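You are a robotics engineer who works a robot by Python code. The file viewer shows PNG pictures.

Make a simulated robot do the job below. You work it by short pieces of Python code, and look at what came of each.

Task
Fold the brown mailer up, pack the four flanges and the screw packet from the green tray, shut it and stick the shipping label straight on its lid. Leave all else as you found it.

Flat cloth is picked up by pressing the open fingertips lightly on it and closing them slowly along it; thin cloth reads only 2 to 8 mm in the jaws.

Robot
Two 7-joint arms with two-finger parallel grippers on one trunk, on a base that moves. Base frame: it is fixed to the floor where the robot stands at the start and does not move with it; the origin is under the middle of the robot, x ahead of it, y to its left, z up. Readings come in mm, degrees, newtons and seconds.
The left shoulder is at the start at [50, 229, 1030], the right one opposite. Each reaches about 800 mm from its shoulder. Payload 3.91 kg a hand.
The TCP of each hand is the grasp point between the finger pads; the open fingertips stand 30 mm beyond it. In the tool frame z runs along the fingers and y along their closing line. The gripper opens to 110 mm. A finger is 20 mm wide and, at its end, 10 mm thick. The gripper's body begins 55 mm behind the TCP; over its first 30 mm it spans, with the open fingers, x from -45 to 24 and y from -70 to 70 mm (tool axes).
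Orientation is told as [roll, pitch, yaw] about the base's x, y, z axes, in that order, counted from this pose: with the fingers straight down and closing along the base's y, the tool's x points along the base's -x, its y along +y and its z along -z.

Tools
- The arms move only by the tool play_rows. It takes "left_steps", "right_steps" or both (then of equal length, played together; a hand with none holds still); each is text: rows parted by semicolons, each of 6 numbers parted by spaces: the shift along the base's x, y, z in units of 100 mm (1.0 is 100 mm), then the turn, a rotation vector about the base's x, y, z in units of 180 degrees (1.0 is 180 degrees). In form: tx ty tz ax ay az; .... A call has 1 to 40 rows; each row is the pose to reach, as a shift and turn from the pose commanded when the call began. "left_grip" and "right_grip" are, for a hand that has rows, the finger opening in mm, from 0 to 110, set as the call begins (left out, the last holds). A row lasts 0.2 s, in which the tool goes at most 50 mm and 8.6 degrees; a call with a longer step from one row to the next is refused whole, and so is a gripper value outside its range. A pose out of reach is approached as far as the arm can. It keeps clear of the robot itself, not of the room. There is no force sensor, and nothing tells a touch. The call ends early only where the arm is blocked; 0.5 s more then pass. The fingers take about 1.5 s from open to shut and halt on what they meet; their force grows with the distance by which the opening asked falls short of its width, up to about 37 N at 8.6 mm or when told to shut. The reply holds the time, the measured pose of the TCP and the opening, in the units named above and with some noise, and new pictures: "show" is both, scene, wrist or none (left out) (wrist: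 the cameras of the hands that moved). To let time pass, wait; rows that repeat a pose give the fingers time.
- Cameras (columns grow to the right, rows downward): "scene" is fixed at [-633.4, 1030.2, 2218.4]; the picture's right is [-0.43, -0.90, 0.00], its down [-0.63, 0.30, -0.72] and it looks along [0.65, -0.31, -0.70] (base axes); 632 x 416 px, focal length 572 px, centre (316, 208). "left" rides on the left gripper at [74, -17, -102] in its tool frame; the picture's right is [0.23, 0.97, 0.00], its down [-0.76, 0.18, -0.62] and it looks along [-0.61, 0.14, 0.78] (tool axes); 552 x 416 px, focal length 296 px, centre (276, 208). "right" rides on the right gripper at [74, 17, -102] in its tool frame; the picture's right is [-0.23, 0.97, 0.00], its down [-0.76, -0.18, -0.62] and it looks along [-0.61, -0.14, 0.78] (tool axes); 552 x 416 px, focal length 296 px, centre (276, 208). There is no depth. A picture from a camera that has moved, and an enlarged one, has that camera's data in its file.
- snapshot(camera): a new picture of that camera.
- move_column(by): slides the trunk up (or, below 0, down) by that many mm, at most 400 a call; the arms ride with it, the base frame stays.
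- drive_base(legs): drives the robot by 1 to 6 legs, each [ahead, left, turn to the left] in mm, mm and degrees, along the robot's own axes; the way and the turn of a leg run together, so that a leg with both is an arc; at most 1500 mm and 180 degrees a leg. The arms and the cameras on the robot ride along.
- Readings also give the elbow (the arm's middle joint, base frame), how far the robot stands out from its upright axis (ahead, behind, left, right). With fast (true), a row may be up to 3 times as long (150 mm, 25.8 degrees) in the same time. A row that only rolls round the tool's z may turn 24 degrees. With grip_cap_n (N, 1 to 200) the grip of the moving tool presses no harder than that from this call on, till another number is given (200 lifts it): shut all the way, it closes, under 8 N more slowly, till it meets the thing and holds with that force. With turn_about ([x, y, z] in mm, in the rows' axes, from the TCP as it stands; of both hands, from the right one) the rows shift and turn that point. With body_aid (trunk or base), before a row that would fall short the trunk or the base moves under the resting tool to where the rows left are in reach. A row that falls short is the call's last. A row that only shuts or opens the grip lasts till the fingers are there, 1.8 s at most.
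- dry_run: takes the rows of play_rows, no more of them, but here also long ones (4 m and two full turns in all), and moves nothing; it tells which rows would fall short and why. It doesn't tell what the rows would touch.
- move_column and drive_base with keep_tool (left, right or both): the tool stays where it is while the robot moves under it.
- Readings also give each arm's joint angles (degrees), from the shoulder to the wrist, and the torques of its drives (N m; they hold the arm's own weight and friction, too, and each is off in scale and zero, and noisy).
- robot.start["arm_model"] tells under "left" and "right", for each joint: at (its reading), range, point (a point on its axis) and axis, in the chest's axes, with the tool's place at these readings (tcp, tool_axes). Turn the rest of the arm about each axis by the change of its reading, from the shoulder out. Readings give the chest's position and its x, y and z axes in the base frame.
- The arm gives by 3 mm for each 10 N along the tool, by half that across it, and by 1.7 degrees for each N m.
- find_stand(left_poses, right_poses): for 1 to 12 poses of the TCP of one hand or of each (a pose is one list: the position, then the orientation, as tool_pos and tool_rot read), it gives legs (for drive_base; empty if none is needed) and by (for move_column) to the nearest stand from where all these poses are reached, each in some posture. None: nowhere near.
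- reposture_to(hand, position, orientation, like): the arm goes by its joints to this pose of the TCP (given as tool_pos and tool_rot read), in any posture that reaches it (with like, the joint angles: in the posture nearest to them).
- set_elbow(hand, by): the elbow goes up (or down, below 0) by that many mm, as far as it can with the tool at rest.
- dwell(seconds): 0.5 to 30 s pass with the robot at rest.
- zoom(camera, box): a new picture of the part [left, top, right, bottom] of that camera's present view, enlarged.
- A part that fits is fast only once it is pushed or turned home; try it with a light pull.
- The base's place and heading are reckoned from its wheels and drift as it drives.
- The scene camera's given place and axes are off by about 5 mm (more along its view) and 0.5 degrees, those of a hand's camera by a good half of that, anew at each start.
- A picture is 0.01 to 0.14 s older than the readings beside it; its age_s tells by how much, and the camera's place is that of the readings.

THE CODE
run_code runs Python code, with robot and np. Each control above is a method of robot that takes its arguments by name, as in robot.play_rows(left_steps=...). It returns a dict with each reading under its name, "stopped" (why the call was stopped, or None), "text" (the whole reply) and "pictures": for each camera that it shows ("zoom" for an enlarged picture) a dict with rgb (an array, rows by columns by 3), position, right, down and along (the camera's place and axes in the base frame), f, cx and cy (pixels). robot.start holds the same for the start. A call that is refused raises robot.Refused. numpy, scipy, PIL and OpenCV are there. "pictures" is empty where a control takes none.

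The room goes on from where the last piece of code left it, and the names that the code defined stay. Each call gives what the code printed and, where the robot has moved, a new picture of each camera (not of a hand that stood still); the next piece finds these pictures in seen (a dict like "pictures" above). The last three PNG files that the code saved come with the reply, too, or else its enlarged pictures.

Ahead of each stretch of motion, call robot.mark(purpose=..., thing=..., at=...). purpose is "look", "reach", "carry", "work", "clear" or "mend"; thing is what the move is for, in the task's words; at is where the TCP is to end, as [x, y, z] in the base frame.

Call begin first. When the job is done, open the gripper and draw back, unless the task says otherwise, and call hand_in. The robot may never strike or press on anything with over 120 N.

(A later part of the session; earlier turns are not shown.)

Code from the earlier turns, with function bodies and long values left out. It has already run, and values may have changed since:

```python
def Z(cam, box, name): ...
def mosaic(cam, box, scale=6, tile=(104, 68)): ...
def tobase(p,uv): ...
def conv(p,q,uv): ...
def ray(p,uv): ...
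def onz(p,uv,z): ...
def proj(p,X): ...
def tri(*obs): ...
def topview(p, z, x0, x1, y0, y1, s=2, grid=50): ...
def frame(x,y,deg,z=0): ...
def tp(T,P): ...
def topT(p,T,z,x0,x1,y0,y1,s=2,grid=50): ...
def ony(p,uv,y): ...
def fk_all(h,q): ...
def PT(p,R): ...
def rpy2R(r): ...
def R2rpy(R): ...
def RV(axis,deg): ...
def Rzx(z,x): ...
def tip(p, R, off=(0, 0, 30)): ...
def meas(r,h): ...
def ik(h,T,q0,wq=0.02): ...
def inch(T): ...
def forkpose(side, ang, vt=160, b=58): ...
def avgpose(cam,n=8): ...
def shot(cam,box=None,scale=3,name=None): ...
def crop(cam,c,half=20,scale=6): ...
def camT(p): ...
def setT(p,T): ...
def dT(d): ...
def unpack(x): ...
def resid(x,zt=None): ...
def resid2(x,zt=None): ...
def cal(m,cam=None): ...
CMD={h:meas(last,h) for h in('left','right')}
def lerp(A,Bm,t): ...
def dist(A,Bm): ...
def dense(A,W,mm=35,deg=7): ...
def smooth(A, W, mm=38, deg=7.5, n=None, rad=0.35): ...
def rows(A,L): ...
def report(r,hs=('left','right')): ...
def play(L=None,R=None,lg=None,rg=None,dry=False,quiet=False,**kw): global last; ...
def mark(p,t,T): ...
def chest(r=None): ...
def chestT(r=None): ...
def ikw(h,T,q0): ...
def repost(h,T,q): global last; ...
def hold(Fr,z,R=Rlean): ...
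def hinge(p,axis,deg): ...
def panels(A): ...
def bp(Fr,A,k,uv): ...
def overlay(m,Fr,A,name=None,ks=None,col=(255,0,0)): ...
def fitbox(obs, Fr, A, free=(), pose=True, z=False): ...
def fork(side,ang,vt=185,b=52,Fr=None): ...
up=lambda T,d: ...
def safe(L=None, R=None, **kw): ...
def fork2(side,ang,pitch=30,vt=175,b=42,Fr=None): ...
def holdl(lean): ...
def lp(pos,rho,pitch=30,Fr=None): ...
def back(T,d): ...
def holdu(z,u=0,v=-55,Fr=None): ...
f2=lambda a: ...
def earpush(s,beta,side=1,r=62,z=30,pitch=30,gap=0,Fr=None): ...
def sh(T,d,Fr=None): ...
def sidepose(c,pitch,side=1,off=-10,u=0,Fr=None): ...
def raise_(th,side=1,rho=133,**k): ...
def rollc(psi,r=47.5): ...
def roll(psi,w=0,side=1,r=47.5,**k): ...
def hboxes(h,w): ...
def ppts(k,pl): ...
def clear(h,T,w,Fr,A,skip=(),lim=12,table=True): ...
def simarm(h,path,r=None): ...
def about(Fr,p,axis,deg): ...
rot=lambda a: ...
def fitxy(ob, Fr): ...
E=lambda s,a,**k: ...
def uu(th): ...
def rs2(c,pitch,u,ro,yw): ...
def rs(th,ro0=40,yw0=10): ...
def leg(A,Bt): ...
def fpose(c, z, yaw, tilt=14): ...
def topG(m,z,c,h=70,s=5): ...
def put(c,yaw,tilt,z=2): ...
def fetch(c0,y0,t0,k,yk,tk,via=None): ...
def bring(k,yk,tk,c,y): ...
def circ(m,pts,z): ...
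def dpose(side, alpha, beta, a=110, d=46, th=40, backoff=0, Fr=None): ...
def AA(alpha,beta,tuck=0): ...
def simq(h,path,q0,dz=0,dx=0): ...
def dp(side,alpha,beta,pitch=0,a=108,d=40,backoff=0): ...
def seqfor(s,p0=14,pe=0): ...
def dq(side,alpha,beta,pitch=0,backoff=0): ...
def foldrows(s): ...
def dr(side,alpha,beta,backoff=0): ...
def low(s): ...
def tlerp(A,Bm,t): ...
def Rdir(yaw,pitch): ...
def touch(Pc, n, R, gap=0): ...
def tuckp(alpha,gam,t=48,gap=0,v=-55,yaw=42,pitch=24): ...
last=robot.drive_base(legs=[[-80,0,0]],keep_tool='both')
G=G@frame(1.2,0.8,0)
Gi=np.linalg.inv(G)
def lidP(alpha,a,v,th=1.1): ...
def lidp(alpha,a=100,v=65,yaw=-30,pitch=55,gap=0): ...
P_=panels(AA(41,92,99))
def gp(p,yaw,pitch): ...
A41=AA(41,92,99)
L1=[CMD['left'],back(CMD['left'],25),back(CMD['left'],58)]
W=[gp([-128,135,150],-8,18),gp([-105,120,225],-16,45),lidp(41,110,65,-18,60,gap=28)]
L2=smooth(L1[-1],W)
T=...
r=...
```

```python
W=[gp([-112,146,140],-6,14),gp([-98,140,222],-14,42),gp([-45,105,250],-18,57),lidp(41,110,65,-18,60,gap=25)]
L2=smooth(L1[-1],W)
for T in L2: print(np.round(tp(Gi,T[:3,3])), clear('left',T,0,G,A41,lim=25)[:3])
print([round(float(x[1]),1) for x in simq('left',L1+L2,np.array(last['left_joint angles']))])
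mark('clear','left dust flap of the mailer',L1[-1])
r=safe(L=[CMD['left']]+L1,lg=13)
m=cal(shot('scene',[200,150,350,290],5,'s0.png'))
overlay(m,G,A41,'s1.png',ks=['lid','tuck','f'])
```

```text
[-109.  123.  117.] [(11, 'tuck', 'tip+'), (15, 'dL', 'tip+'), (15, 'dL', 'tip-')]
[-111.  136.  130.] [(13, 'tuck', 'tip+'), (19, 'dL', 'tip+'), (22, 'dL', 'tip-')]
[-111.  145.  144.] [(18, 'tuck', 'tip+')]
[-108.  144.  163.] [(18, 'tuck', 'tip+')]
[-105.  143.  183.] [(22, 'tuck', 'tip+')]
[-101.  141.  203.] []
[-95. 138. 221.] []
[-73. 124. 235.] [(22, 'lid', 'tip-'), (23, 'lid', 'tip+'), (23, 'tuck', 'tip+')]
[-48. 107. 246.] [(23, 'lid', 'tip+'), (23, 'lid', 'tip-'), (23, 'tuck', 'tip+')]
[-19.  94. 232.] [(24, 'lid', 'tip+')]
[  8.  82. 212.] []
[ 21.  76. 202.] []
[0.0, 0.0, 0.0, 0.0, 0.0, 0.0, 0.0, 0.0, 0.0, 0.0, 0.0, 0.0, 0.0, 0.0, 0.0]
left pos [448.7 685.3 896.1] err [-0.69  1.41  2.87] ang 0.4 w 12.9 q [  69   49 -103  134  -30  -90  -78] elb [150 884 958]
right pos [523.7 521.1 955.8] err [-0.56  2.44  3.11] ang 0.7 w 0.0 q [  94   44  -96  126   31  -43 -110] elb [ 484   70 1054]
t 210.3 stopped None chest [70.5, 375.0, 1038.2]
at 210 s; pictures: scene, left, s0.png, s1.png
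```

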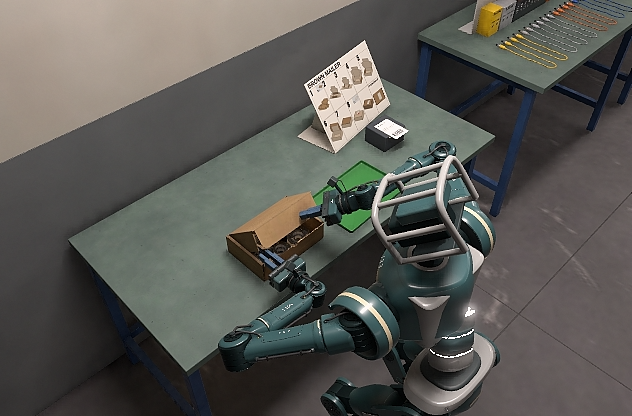

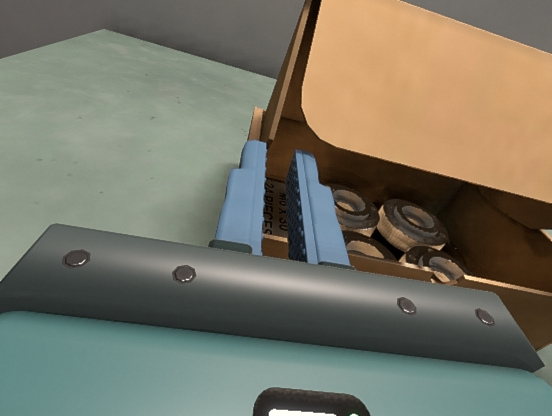

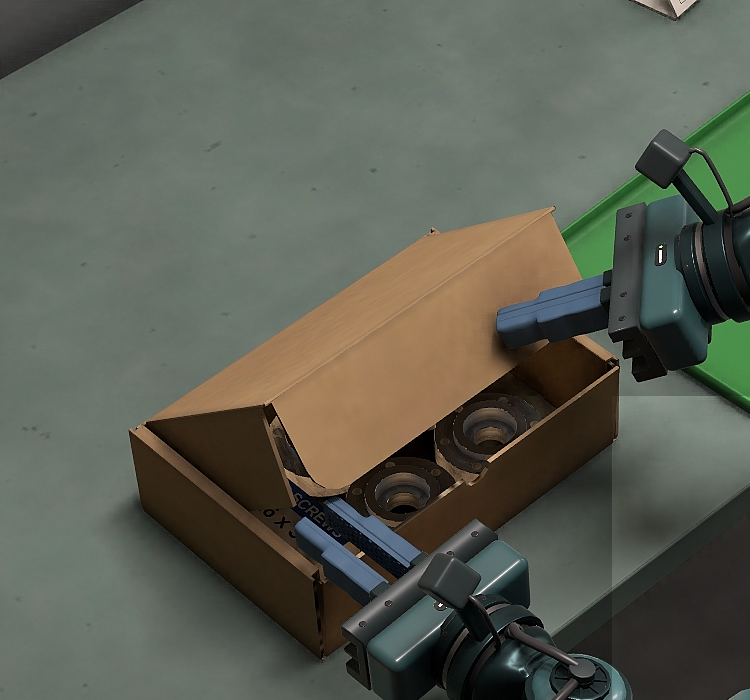

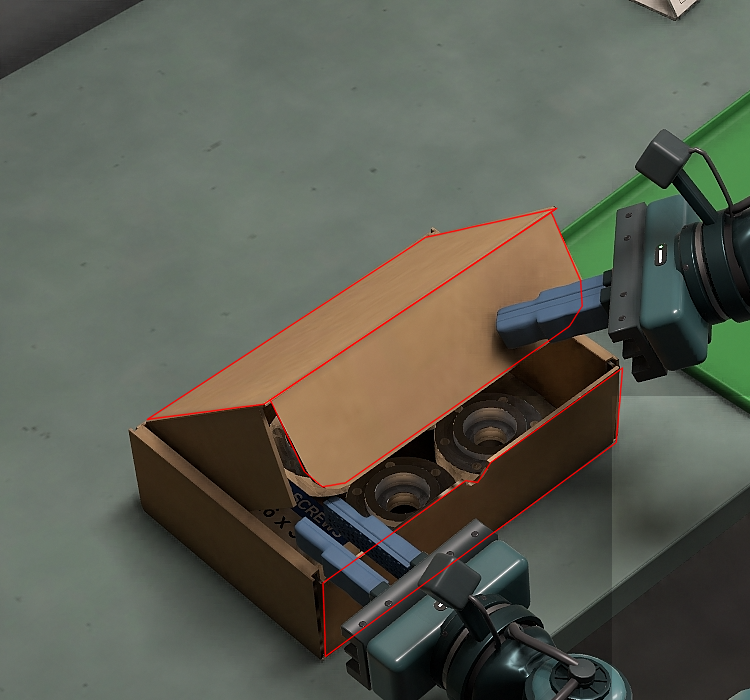

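```python
La=L2+[lidp(41,110,65,-18,60,gap=6)]
mark('reach','lid of the mailer',La[-1])
r=safe(L=La,lg=0,quiet=True)
al=[(39,60,47.5),(35,58,46),(30,56,43),(26,55,40)]
Lb=[lidp(a,110,65,-18,p) for a,p,t in al]
Rb=[tuckp(a,102,t) for a,p,t in al]
for (a,p,t),T,T2 in zip(al,Lb,Rb): print(a,clear('left',T,0,G,AA(a,92,100),skip=('lid',),lim=15)[:2],clear('right',T2,0,G,AA(a,92,100),skip=('tuck',),lim=15)[:2])
mark('work','lid of the mailer',Lb[-1])
r=safe(L=Lb,R=Rb)
m=cal(shot('scene',[200,150,350,290],5,'s0.png'))
overlay(m,G,AA(26,92,100),'s1.png',ks=['lid','tuck','f'])
mr=cal(shot('right',[0,0,552,300],2,'r0.png'))
```

```text
Traceback (most recent call last):
  File "code83", line 7, in <module>
    for (a,p,t),T,T2 in zip(al,Lb,Rb): print(a,clear('left',T,0,G,AA(a,92,100),skip=('lid',),lim=15)[:2],clear('right',T2,0,G,AA(a,92,100),skip=('tuck',),lim=15)[:2])
                                               ~~~~~^^^^^^^^^^^^^^^^^^^^^^^^^^^^^^^^^^^^^^^^^^^^^^^^
  File "code43", line 24, in clear
    if any(k==a and nm.startswith(b) for a,b in skip):continue
       ~~~^^^^^^^^^^^^^^^^^^^^^^^^^^^^^^^^^^^^^^^^^^^
  File "code43", line 24, in <genexpr>
    if any(k==a and nm.startswith(b) for a,b in skip):continue
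                                         ^^^
ValueError: too many values to unpack (expected 2)
at 213 s; pictures: scene, left
```

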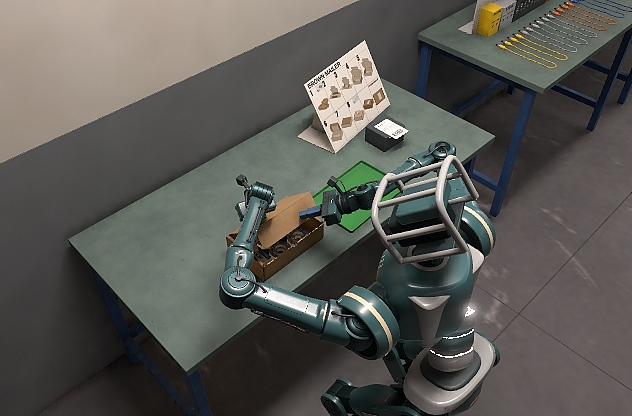

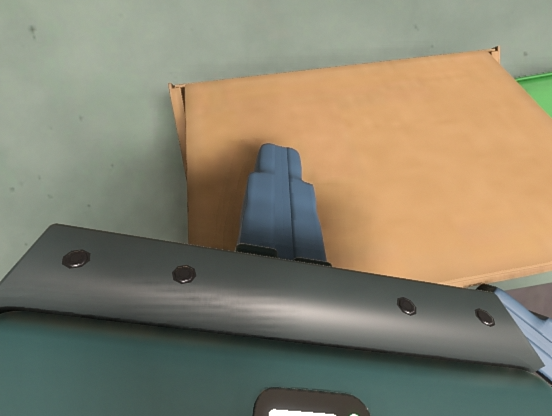

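```python
for (a,p,t),T,T2 in zip(al,Lb,Rb): print(a,clear('left',T,0,G,AA(a,92,100),skip=(('lid','tip'),),lim=15)[:2],clear('right',T2,0,G,AA(a,92,100),skip=(('tuck','tip'),),lim=15)[:2])
mark('work','lid of the mailer',Lb[-1])
r=safe(L=Lb,R=Rb)
m=cal(shot('scene',[200,150,350,290],5,'s0.png'))
overlay(m,G,AA(26,92,100),'s1.png',ks=['lid','tuck','f'])
mr=cal(shot('right',[0,0,552,300],2,'r0.png'))
overlay(mr,G,AA(26,92,100),'r1.png',ks=['lid','tuck','f'])
```

```text
39 [(12, 'lid', 'shank+'), (14, 'lid', 'shank-')] []
35 [(12, 'lid', 'shank+'), (15, 'lid', 'shank-')] []
30 [(13, 'lid', 'shank+')] []
26 [(15, 'lid', 'shank+')] []
left pos [552.2 677.1 944.5] err [0.62 1.39 3.11] ang 0.3 w 0.0 q [ 101   39  -93  102   74  -67 -132] elb [ 208  863 1088]
right pos [510.7 511.1 908.1] err [-0.97  1.14  2.95] ang 0.8 w 0.0 q [  86   45  -97  129   19  -44 -106] elb [ 484   62 1019]
t 214.7 stopped None chest [68.8, 375.4, 1039.6]
at 215 s; pictures: scene, right, left, s1.png, r0.png, r1.png
```

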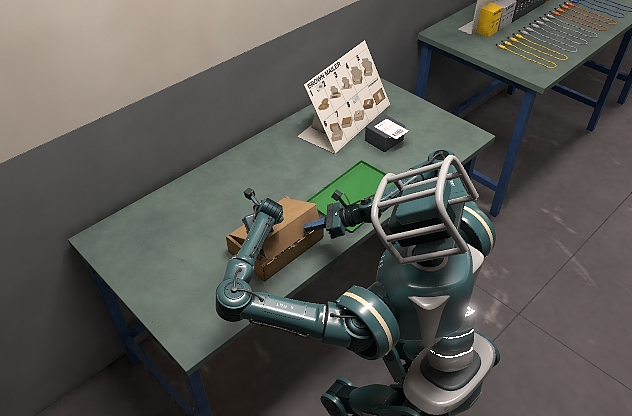

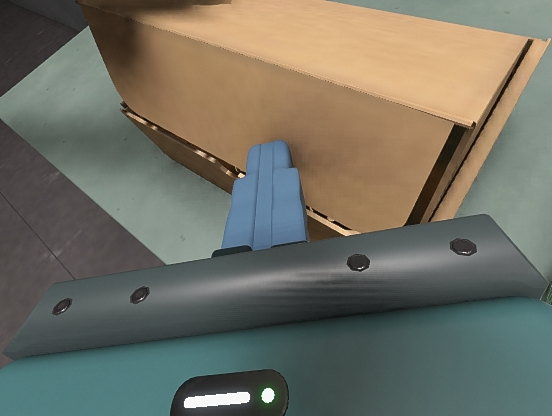

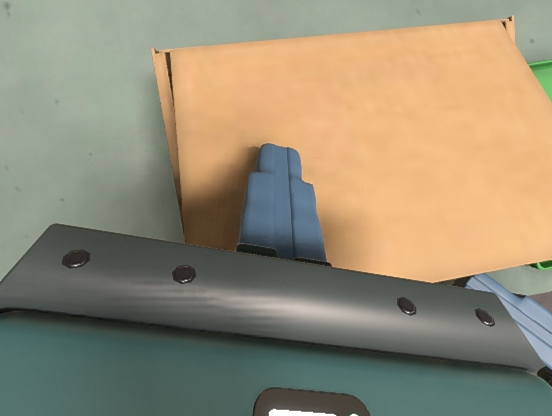

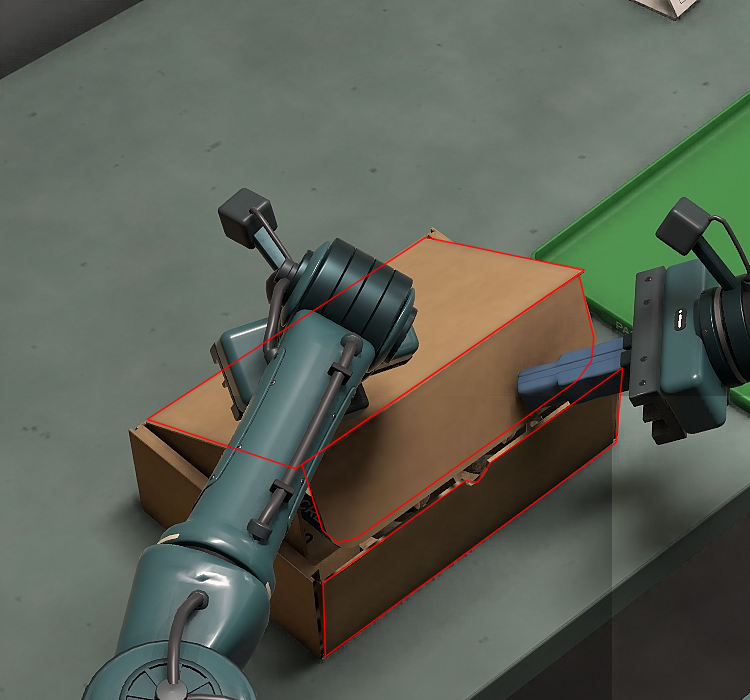

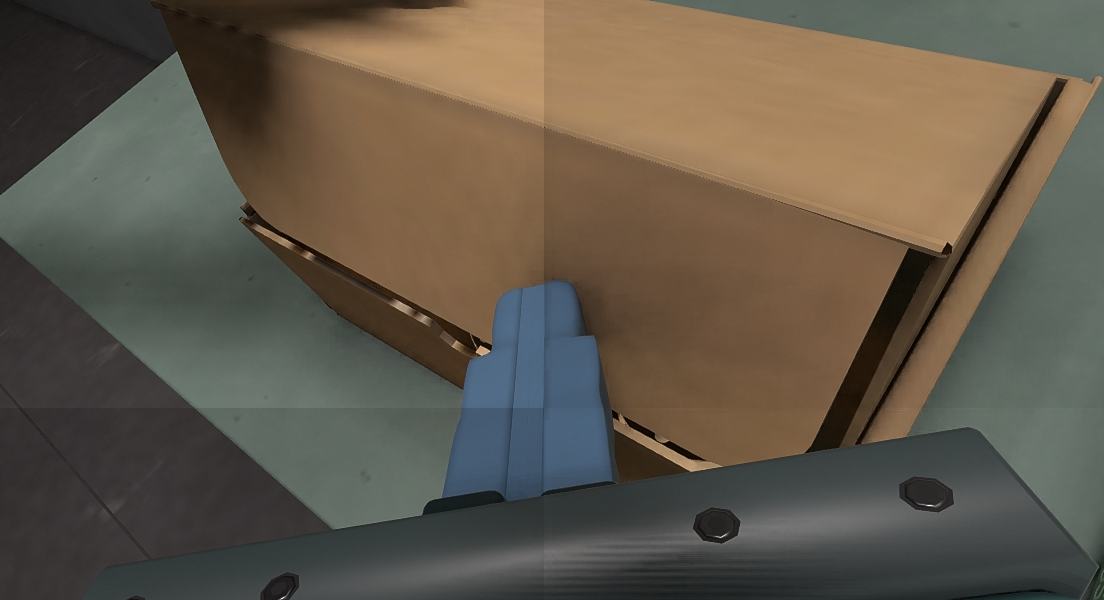

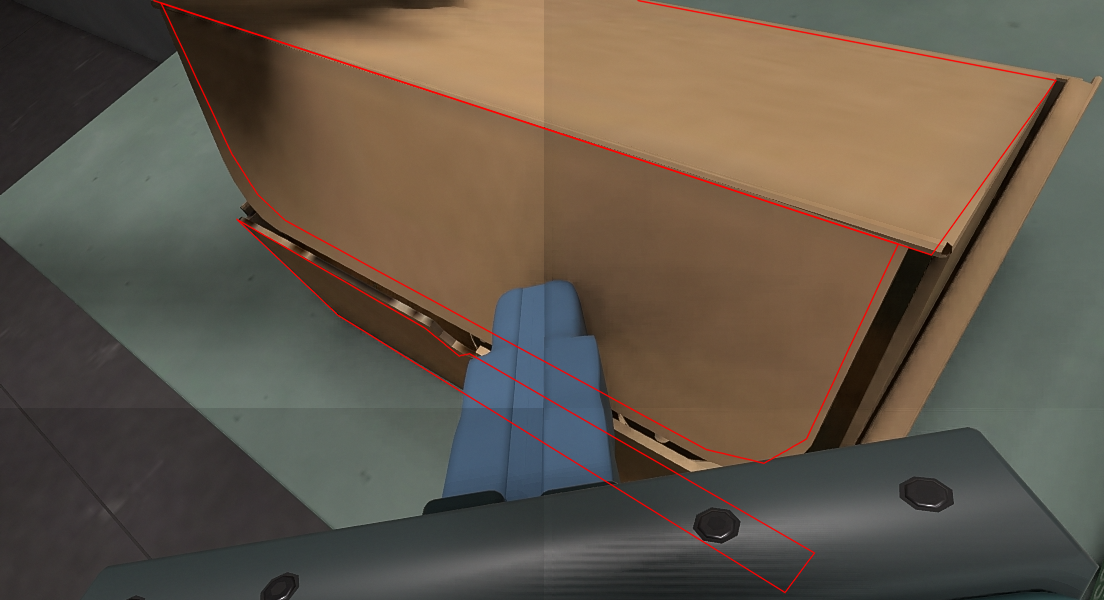

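```python
al=[(25.5,55,40,106),(23,54,37,106),(19.5,54,32,104)]
Lb=[lidp(a,110,65,-18,p) for a,p,t,g in al]
Rb=[tuckp(a,g,t) for a,p,t,g in al]
for (a,p,t,g),T,T2 in zip(al,Lb,Rb):
    A=AA(a,92,g-3);A['f']=88.5
    print(a,clear('right',T2,0,G,A,skip=(('tuck','tip'),),lim=20)[:3])
mark('work','tuck flap of the mailer',Rb[-1])
r=safe(L=Lb,R=Rb)
m=cal(shot('scene',[200,150,350,290],5,'s0.png'))
mr=cal(shot('right',[0,0,552,300],2,'r0.png'))
```

```text
25.5 [(15, 'tuck', 'shank+'), (19, 'f', 'tip-'), (20, 'f', 'tip+')]
23 [(14, 'f', 'tip-'), (15, 'f', 'tip+'), (15, 'tuck', 'shank+')]
19.5 [(9, 'f', 'tip+'), (9, 'f', 'tip-'), (15, 'tuck', 'shank+')]
left pos [545.8 675.7 934.6] err [-0.52  2.84  4.71] ang 0.4 w 0.0 q [ 100   40  -94  104   70  -66 -129] elb [ 207  864 1080]
right pos [509.1 510.3 893.2] err [-1.05  2.    3.1 ] ang 0.6 w 0.0 q [  83   46  -98  129   16  -44 -105] elb [ 482   62 1009]
t 215.8 stopped None chest [68.6, 375.2, 1039.6]
at 216 s; pictures: scene, right, left, s0.png, r0.png
```

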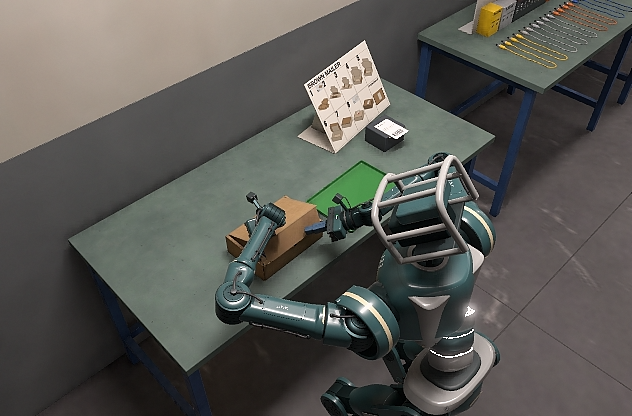

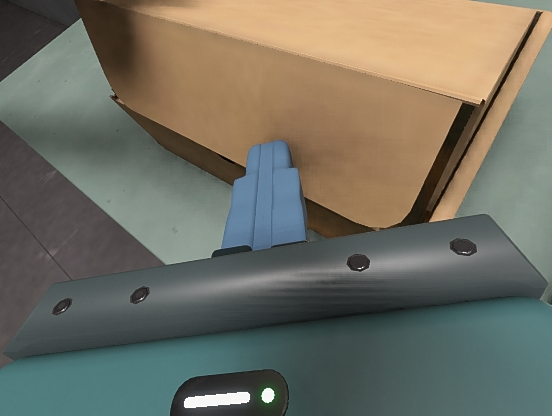

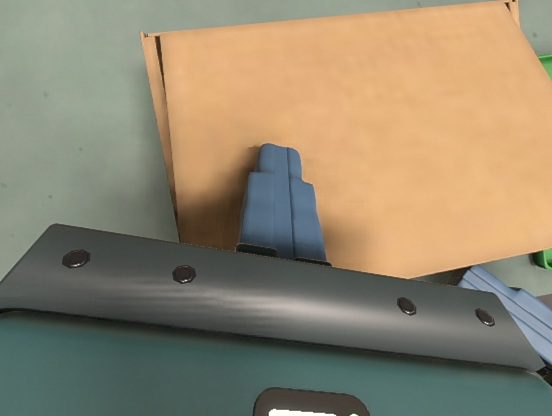

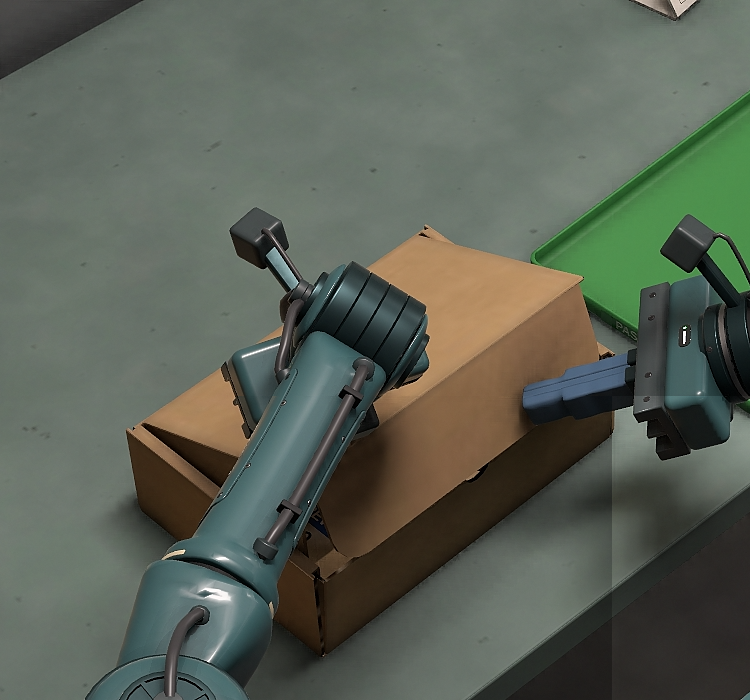

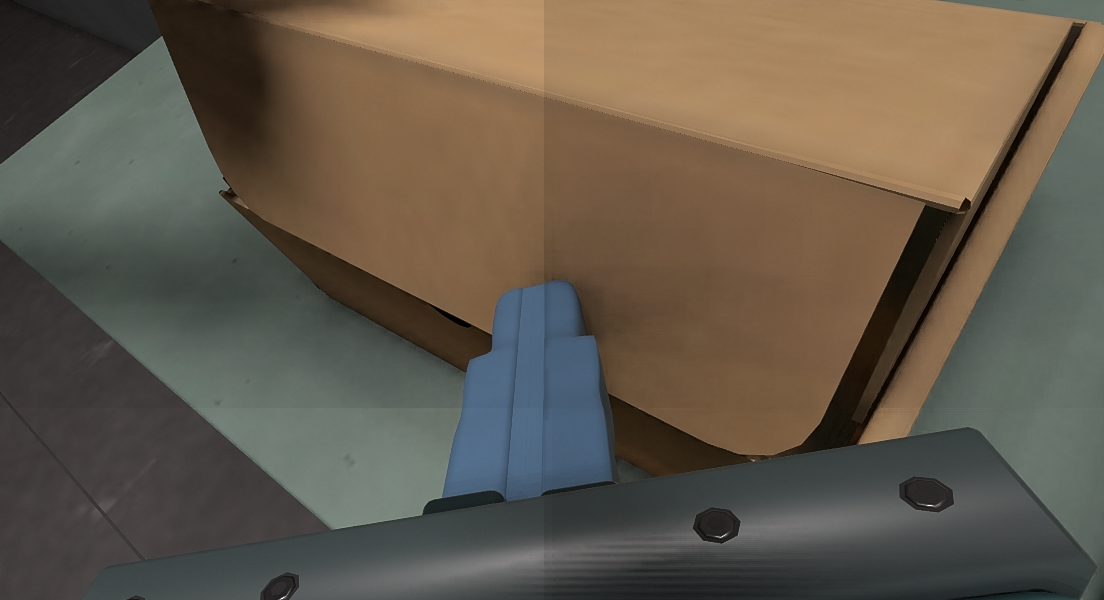

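```python
m=cal(shot('scene',[215,185,335,290],6,'s0.png'))
overlay(m,G,AA(21,92,100),'s1.png',ks=['lid','tuck','f','sL','sR'])
ml=cal(shot('left',[100,0,552,300],2.4,'l0.png'))
mr2=cal(shot('right',[90,70,420,250],3.4,'r0.png'))
print(last['text'])
```

```text
t: 215.8
left_tool_pos: [545.8, 675.7, 934.6]
left_tool_rot: [-0.4, 36.1, -179.0]
left_width: 0.0
left_joint angles: [99.8, 40.0, -93.6, 104.4, 70.5, -66.3, -129.2]
left_joint torques: [17.07, -0.19, 6.97, 0.11, -0.15, 0.17, -0.05]
left_elbow: [206.6, 863.9, 1079.8]
right_tool_pos: [509.1, 510.3, 893.2]
right_tool_rot: [-0.5, 66.4, -118.6]
right_width: 0.0
right_joint angles: [82.9, 45.5, -97.6, 128.6, 15.5, -44.2, -105.3]
right_joint torques: [9.6, -0.01, 2.66, -0.11, -0.12, -0.13, 0.17]
right_elbow: [481.5, 62.5, 1009.4]
left joints allow a turn about the tool's z of: [40.0, -360.0]
right joints allow a turn about the tool's z of: [280.0, -130.0]
trunk travel left (down, up): [-260.0, 243.0]
robot x, y, heading: [68.8, 375.1, 20.4]
stands out: [578.0, 295.0, 474.0, 498.0]
chest position: [68.6, 375.2, 1039.6]
chest axes: [[0.9376, 0.3478, 0.0007], [-0.3478, 0.9376, 0.0], [-0.0007, -0.0003, 1.0]]
at 216 s; pictures: s1.png, l0.png, r0.png
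```

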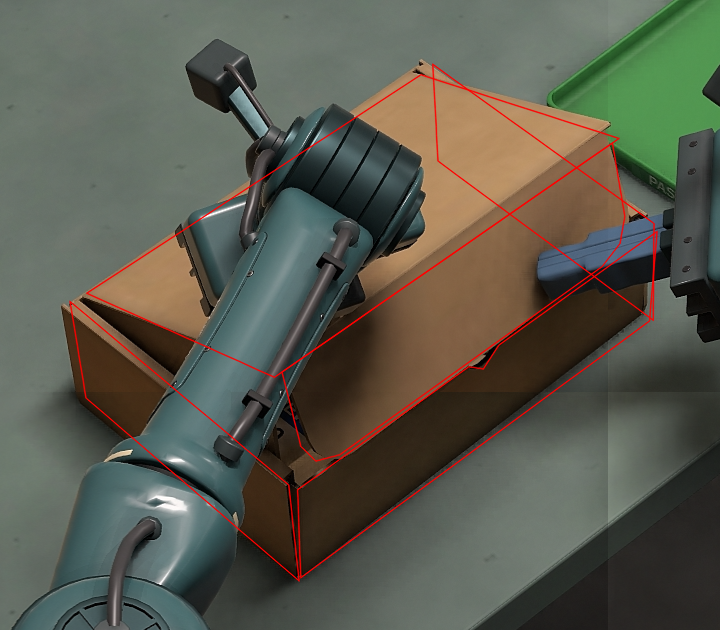

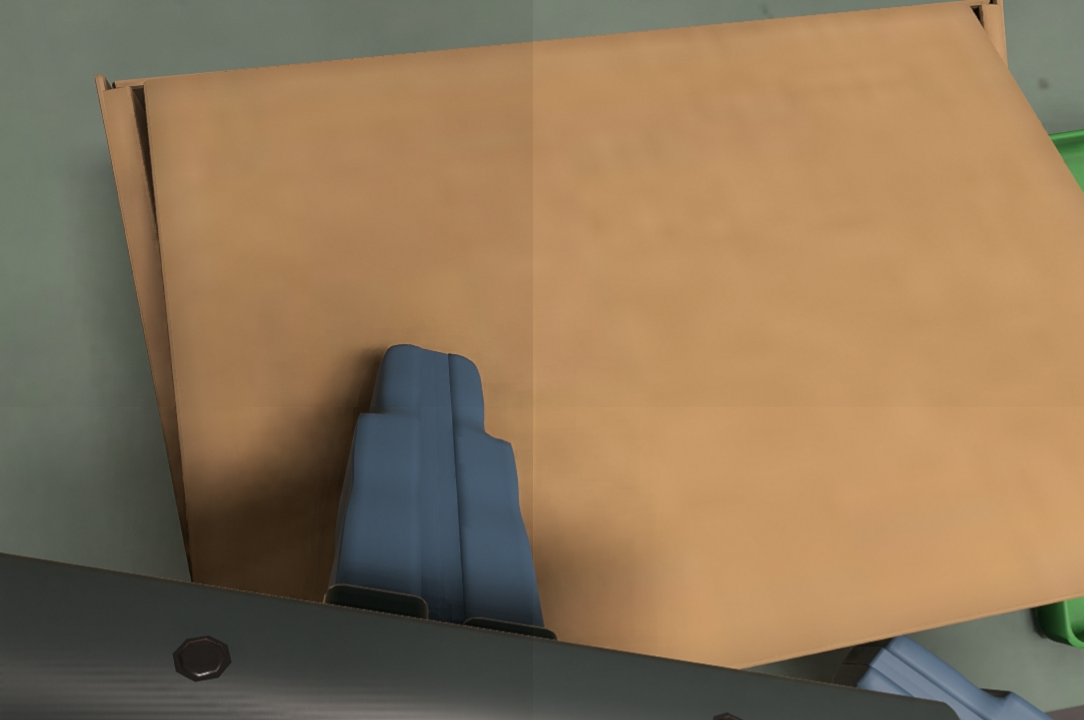

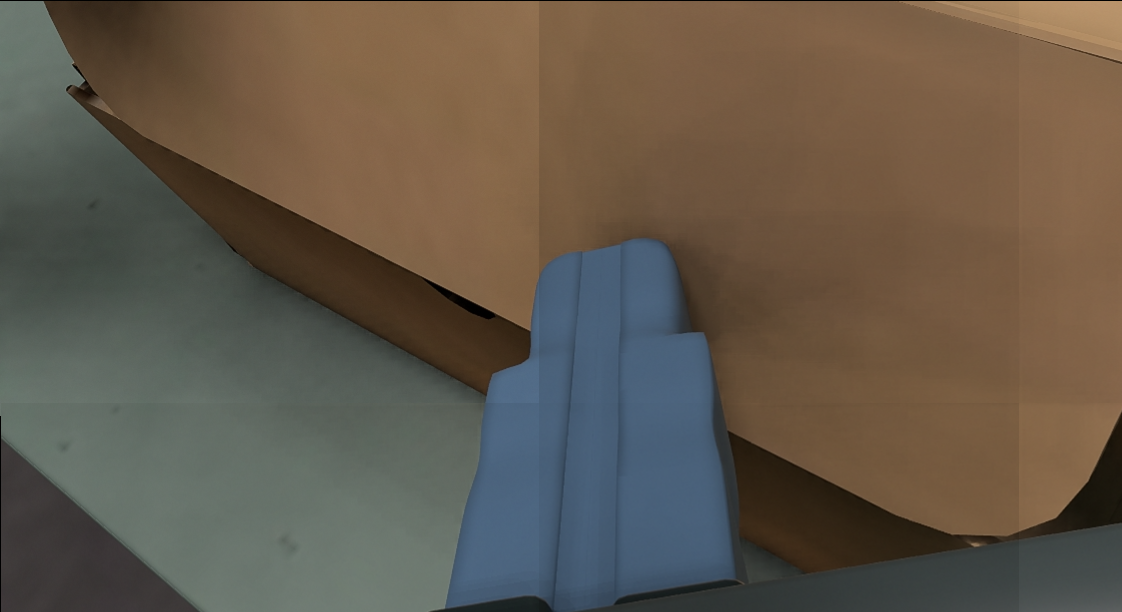

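View /tmp/s0.png

```text
The path /tmp/s0.png does not exist. Please provide a valid path.
```

```python
from scipy.optimize import least_squares
def pp(A,k,xy,z=0):
    return tp(panels(A)[k][0],[xy[0],xy[1],z])
def fit2(obs,G0,A0,free=('alpha','gam','f'),x0=(22,95,88.5)):
    def mk(x):
        Gn=G0@frame(x[0],x[1],x[2],0); d=dict(zip(('alpha','gam','f'),x0)); d.update(dict(zip(free,x[3:])))
        A=AA(d['alpha'],92,d['gam']); A['f']=d['f']; return Gn,A,d
    def res(x):
        Gn,A,d=mk(x); out=[]
        for m_,k,xy,px in obs:
            X=tp(Gn,pp(A,k,xy) if k else xy); dd=np.linalg.norm(X-np.array(m_['position']))
            out+=list((np.array(proj(m_,X)).ravel()[:2]-px)*dd/m_['f'])
        return np.array(out)
    d0=dict(zip(('alpha','gam','f'),x0))
    s=least_squares(res,[0,0,0]+[d0[k] for k in free],loss='soft_l1')
    Gn,A,d=mk(s.x); print('shift',np.round(s.x[:3],2),{k:round(v,1) for k,v in d.items()}); print(np.round(res(s.x).reshape(-1,2),1).tolist())
    return Gn,A,d
print(frame(1,2,3,0).round(2)); print(panels(AA(22,92,95))['sL'][1], panels(AA(22,92,95))['b'][1])
obs=[(mr,'lid',(342.3,-122.5),(960,210)),(mr,'lid',(168,-122.5),(1075,21)),(mr,'f',(-167,131),(221,191)),(mr,'tuck',(342.3,-117.5),(924,206)),
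     (mr,'tuck',(393,-117.5),(826,412)),(mr,'tuck',(408,-111),(801,446)),(mr,'tuck',(414.5,-96),(749,456)),(mr,'f',(-156,0),(470,327)),
     (ml,'lid',(168,122.5),(146,83)),(ml,'lid',(168,-122.5),(970,4)),
     (m,'lid',(342.3,-122.5),(610,127)),(m,'lid',(168,122.5),(84,298)),(m,'lid',(168,-122.5),(413,71)),(m,'f',(-89.5,131),(297,576)),(m,'f',(-89.5,-131),(646,314))]
G2,A2,d2=fit2(obs,G,None)
overlay(mr,G2,A2,'r1.png',ks=['lid','tuck','f']); overlay(m,G2,A2,'s1.png',ks=['lid','tuck','f','sL']); overlay(ml,G2,A2,'l1.png',ks=['lid','sL','sR'])
```

```text
[[ 1.   -0.05  0.    1.  ]
 [ 0.05  1.    0.    2.  ]
 [ 0.    0.    1.    0.  ]
 [ 0.    0.    0.    1.  ]]
[(-90.5, 133), (90.5, 133), (90.5, 212), (-90.5, 212)] [(89.5, -131), (89.5, 131), (168, 131), (168, -131)]
shift [ 4.66 -0.65  1.92] {'alpha': np.float64(22.4), 'gam': np.float64(96.7), 'f': np.float64(87.6)}
[[0.1, 1.3], [-3.4, 0.8], [0.5, 0.7], [0.4, 0.3], [0.3, 0.9], [-5.0, -0.7], [-7.5, -6.4], [-2.6, -2.0], [4.5, 0.5], [0.9, 0.6], [-0.3, -3.3], [-0.6, -1.7], [-3.1, -0.9], [4.6, -1.4], [-1.9, -2.6]]
at 216 s; pictures: r1.png, s1.png, l1.png
```

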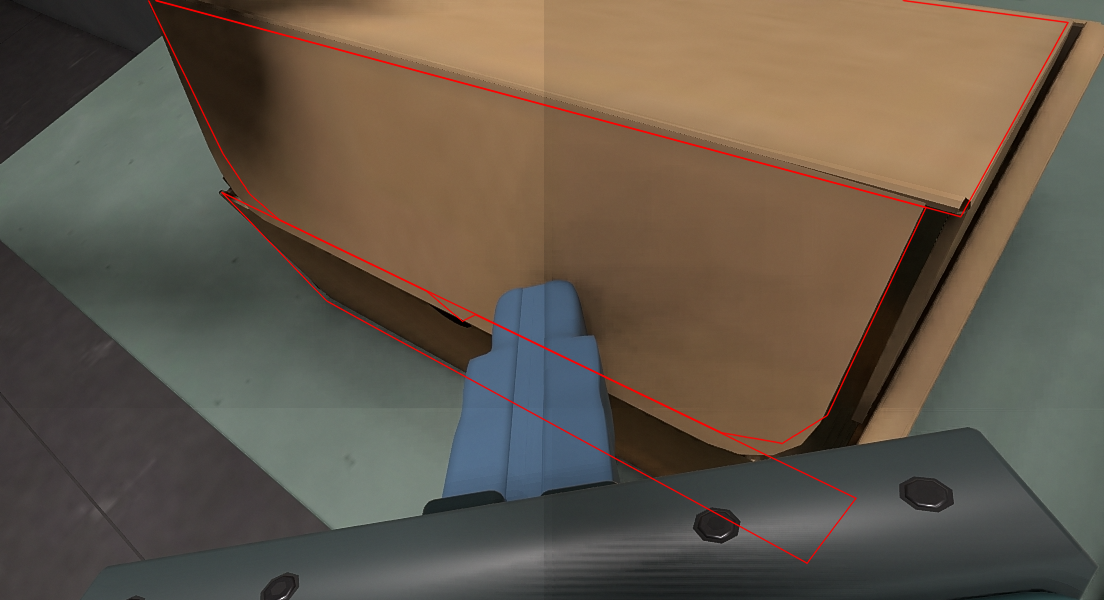

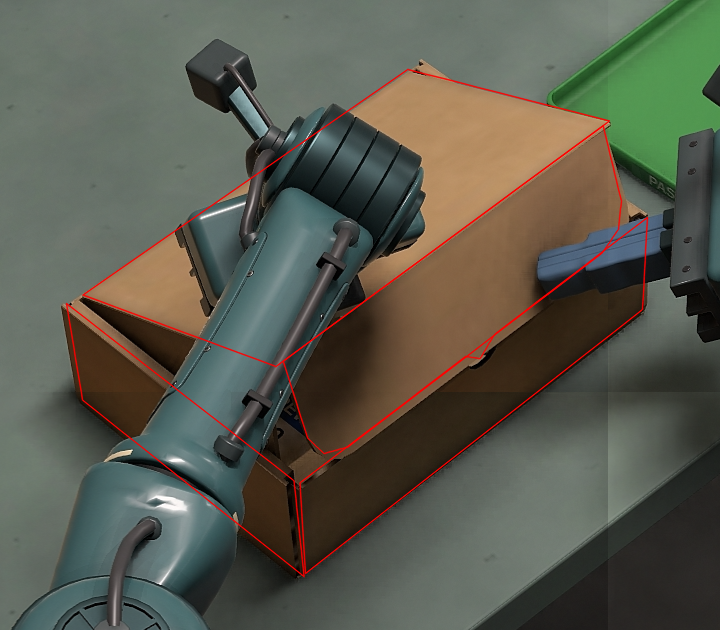

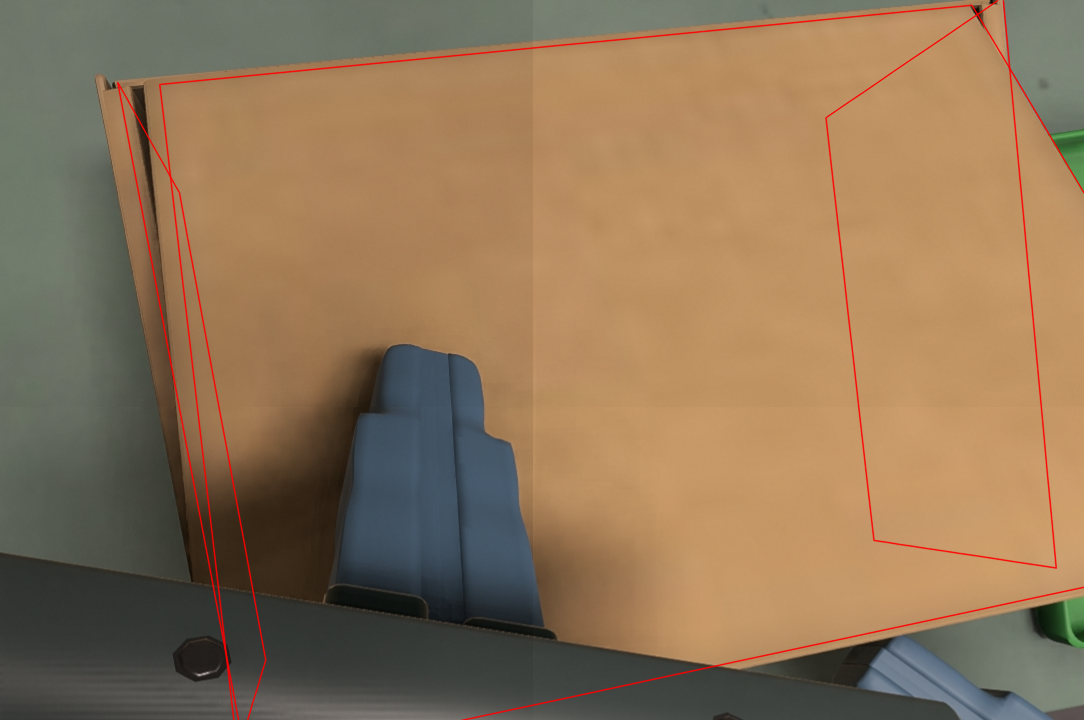

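```python
G=G2; Gi=np.linalg.inv(G)
R_0=CMD['right']; L_0=CMD['left']
Rt=tuckp(29,68,58,gap=7,v=-40,yaw=38,pitch=4)
Rm=[sh(R_0,[2,0,8]),sh(R_0,[1,0,15]),sh(R_0,[-16,-2,18])]
Rm+=smooth(Rm[-1],[Rt],deg=7)
Lt=lidp(27,95,35,-18,55)
Lm=[sh(L_0,[4,0,12]),lerp(sh(L_0,[6,0,16]),Lt,0.4),lerp(sh(L_0,[6,0,16]),Lt,0.8),Lt]
Lm+=[Lt]*(len(Rm)-len(Lm))
for T,T2 in zip(Lm,Rm): print(np.round(tp(Gi@T,[0,0,30])),np.round(tp(Gi@T2,[0,0,30])),clear('right',T2,0,G,AA(28,92,68),lim=15)[:2])
Rp=[tuckp(a,g,t,v=-40,yaw=38,pitch=4) for a,g,t in((28,80,58),(28,92,58),(27,105,58),(21.5,105,58))]
for (a,g),T in zip(((28,80),(28,92),(27,103),(21.5,103)),Rp):
    A=AA(a,92,g);A['f']=88
    print(a,g,np.round(tp(Gi@T,[0,0,30])),clear('right',T,0,G,A,skip=(('tuck','tip'),),lim=20)[:4])
for x in simq('right',Rm+Rp,np.array(last['right_joint angles'])): print(x)
```

```text
[ -2.  70. 135.] [-93. -46. 104.] [(0, 'tuck', 'shank+'), (0, 'tuck', 'shank-')]
[  7.  58. 135.] [-94. -46. 111.] [(0, 'tuck', 'shank+'), (0, 'tuck', 'shank-')]
[ 13.  46. 131.] [-111.  -48.  114.] [(0, 'tuck', 'tip+'), (0, 'tuck', 'tip-')]
[ 16.  40. 130.] [-112.  -45.  118.] [(0, 'tuck', 'tip+'), (0, 'tuck', 'tip-')]
[ 16.  40. 130.] [-115.  -40.  128.] [(1, 'tuck', 'tip+'), (2, 'tuck', 'tip-')]
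[ 16.  40. 130.] [-118.  -34.  137.] [(7, 'tuck', 'tip+'), (10, 'tuck', 'tip-')]
[ 16.  40. 130.] [-119.  -32.  142.] [(10, 'tuck', 'tip+'), (14, 'tuck', 'tip-')]
28 80 [-107.  -32.  125.] [(16, 'tuck', 'shank+')]
28 92 [-97. -32. 118.] [(17, 'tuck', 'shank+')]
27 103 [-85. -32. 109.] [(16, 'tuck', 'shank+')]
21.5 103 [-87. -32.  89.] [(1, 'f', 'tip-'), (2, 'f', 'tip+'), (7, 'f', 'shank+'), (15, 'f', 'shank-')]
(array([  84.,   46.,  -98.,  129.,   17.,  -44., -106.]), np.float64(0.0), array([-304., -468.,  232.]))
(array([  85.,   46.,  -97.,  129.,   19.,  -45., -106.]), np.float64(0.0), array([-304., -469.,  236.]))
(array([  85.,   47.,  -97.,  133.,   18.,  -47., -105.]), np.float64(0.0), array([-309., -473.,  236.]))
(array([  82.,   47.,  -96.,  133.,   12.,  -48., -103.]), np.float64(0.0), array([-310., -474.,  225.]))
(array([ 76.,  47., -94., 134.,  -0., -49., -98.]), np.float64(0.0), array([-313., -472.,  202.]))
(array([ 71.,  46., -92., 135., -12., -50., -94.]), np.float64(0.0), array([-317., -469.,  180.]))
(array([ 68.,  45., -91., 134., -18., -51., -92.]), np.float64(0.0), array([-318., -466.,  169.]))
(array([ 66.,  45., -91., 131., -22., -48., -91.]), np.float64(0.0), array([-320., -464.,  160.]))
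(array([ 65.,  44., -91., 128., -23., -46., -90.]), np.float64(0.0), array([-320., -462.,  158.]))
(array([ 64.,  44., -91., 125., -24., -44., -88.]), np.float64(0.0), array([-319., -460.,  154.]))
(array([ 61.,  43., -91., 124., -29., -43., -87.]), np.float64(0.0), array([-324., -458.,  141.]))
at 216 s; pictures: none, as the robot has not moved
```

```python
Rm=[sh(R_0,[2,0,8]),sh(R_0,[1,0,15]),sh(R_0,[-22,-2,22])]
Rm+=smooth(Rm[-1],[Rt],deg=7)
Lm=Lm[:4]+[Lt]*(len(Rm)-4)
mark('mend','tuck flap of the mailer',Rm[-1])
r=safe(L=Lm,R=Rm)
m=cal(shot('scene',[215,175,335,290],6,'s0.png'))
mr=cal(shot('right',[0,0,552,300],2,'r0.png'))
A=AA(28,92,68);A['f']=88
overlay(mr,G,A,'r1.png',ks=['lid','tuck','f']); overlay(m,G,A,'s1.png',ks=['lid','tuck','f','sL'])
```

```text
left pos [577.8 655.6 940. ] err [-0.41  2.87  3.72] ang 0.5 w 0.0 q [ 100   32  -93   96   72  -68 -129] elb [ 239  842 1086]
right pos [479.9 514.2 927.3] err [-0.49  2.71  0.97] ang 0.5 w 0.0 q [ 68  45 -90 134 -18 -50 -93] elb [472  62 949]
t 217.6 stopped None chest [69.1, 375.4, 1039.5]
at 218 s; pictures: scene, right, left, r0.png, r1.png, s1.png
```

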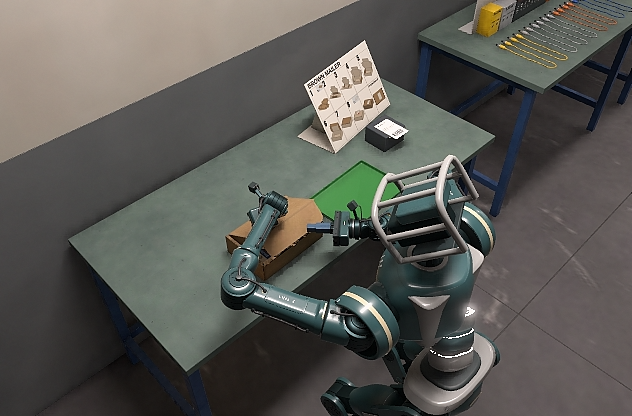

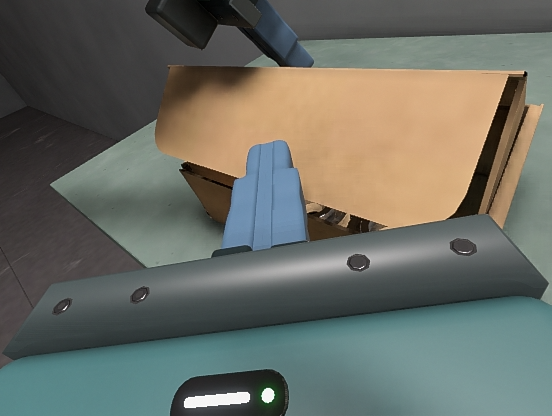

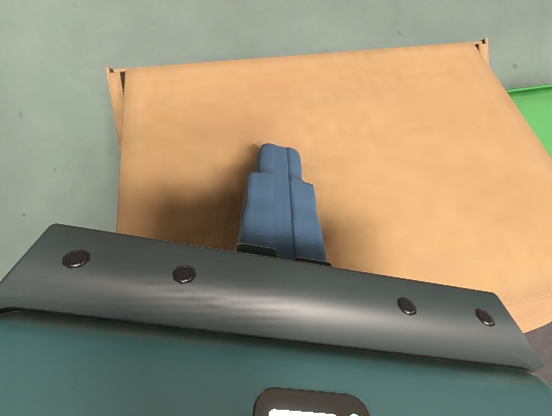

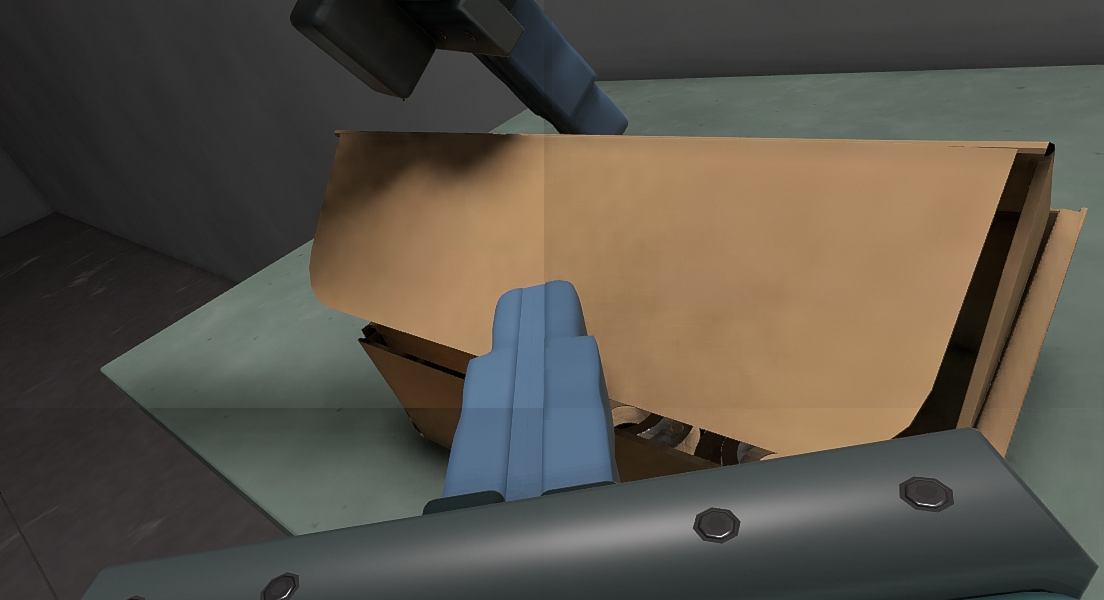

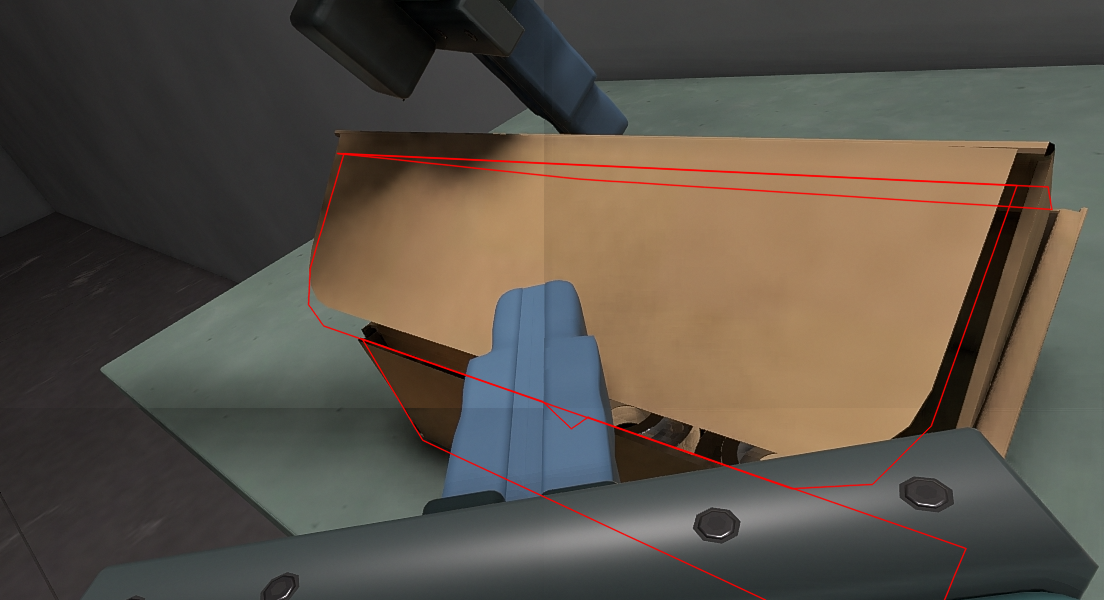

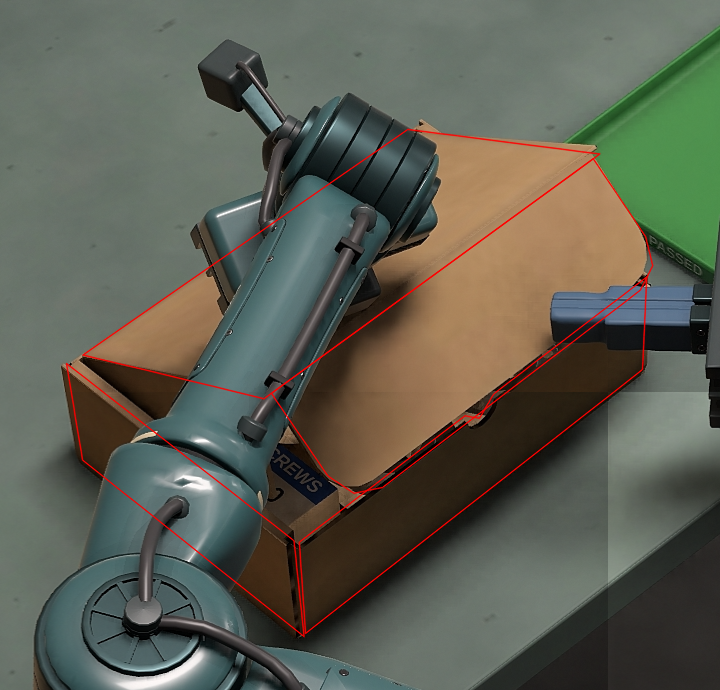

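```python
obs=[(mr,'lid',(342.3,-122.5),(1049,150)),(mr,'lid',(342.3,122.5),(337,132)),(mr,'f',(-167,131),(361,340)),(mr,'tuck',(342.3,-117.5),(1017,151)),
     (mr,'tuck',(393,-117.5),(932,390)),(mr,'tuck',(393,117.5),(310,255)),(mr,'tuck',(408,111),(311,286)),(mr,'tuck',(414.5,96),(323,303)),(mr,'f',(-89.5,131),(423,437)),
     (m,'lid',(342.3,-122.5),(595,148)),(m,'lid',(168,122.5),(84,358)),(m,'lid',(168,-122.5),(413,131)),(m,'f',(-89.5,131),(299,635)),(m,'f',(-89.5,-131),(646,373))]
G3,A3,d3=fit2(obs,G,None,x0=(31,68,88))
overlay(mr,G3,A3,'r1.png',ks=['lid','tuck','f'])
for h in('left','right'): print(h,np.round(tp(np.linalg.inv(G3)@meas(last,h),[0,0,30]),1), clear(h,meas(last,h),0,G3,A3,lim=20)[:3])
```

```text
shift [-0.76  0.56 -0.94] {'alpha': np.float64(30.5), 'gam': np.float64(71.6), 'f': np.float64(86.9)}
[[0.3, 0.1], [-0.1, 0.4], [-0.7, -0.9], [0.3, -0.4], [-1.2, 1.6], [0.3, -2.9], [-0.9, -0.4], [0.5, 1.5], [-0.5, 0.5], [0.8, -1.2], [-0.7, -2.8], [-0.5, -0.0], [1.1, -0.5], [-1.2, 0.6]]
left [ 16.9  42.9 133.1] [(1, 'lid', 'tip+'), (3, 'lid', 'tip-'), (10, 'lid', 'bump')]
right [-117.5  -31.3  143. ] [(8, 'tuck', 'tip+'), (13, 'tuck', 'tip-')]
at 218 s; pictures: r1.png
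```

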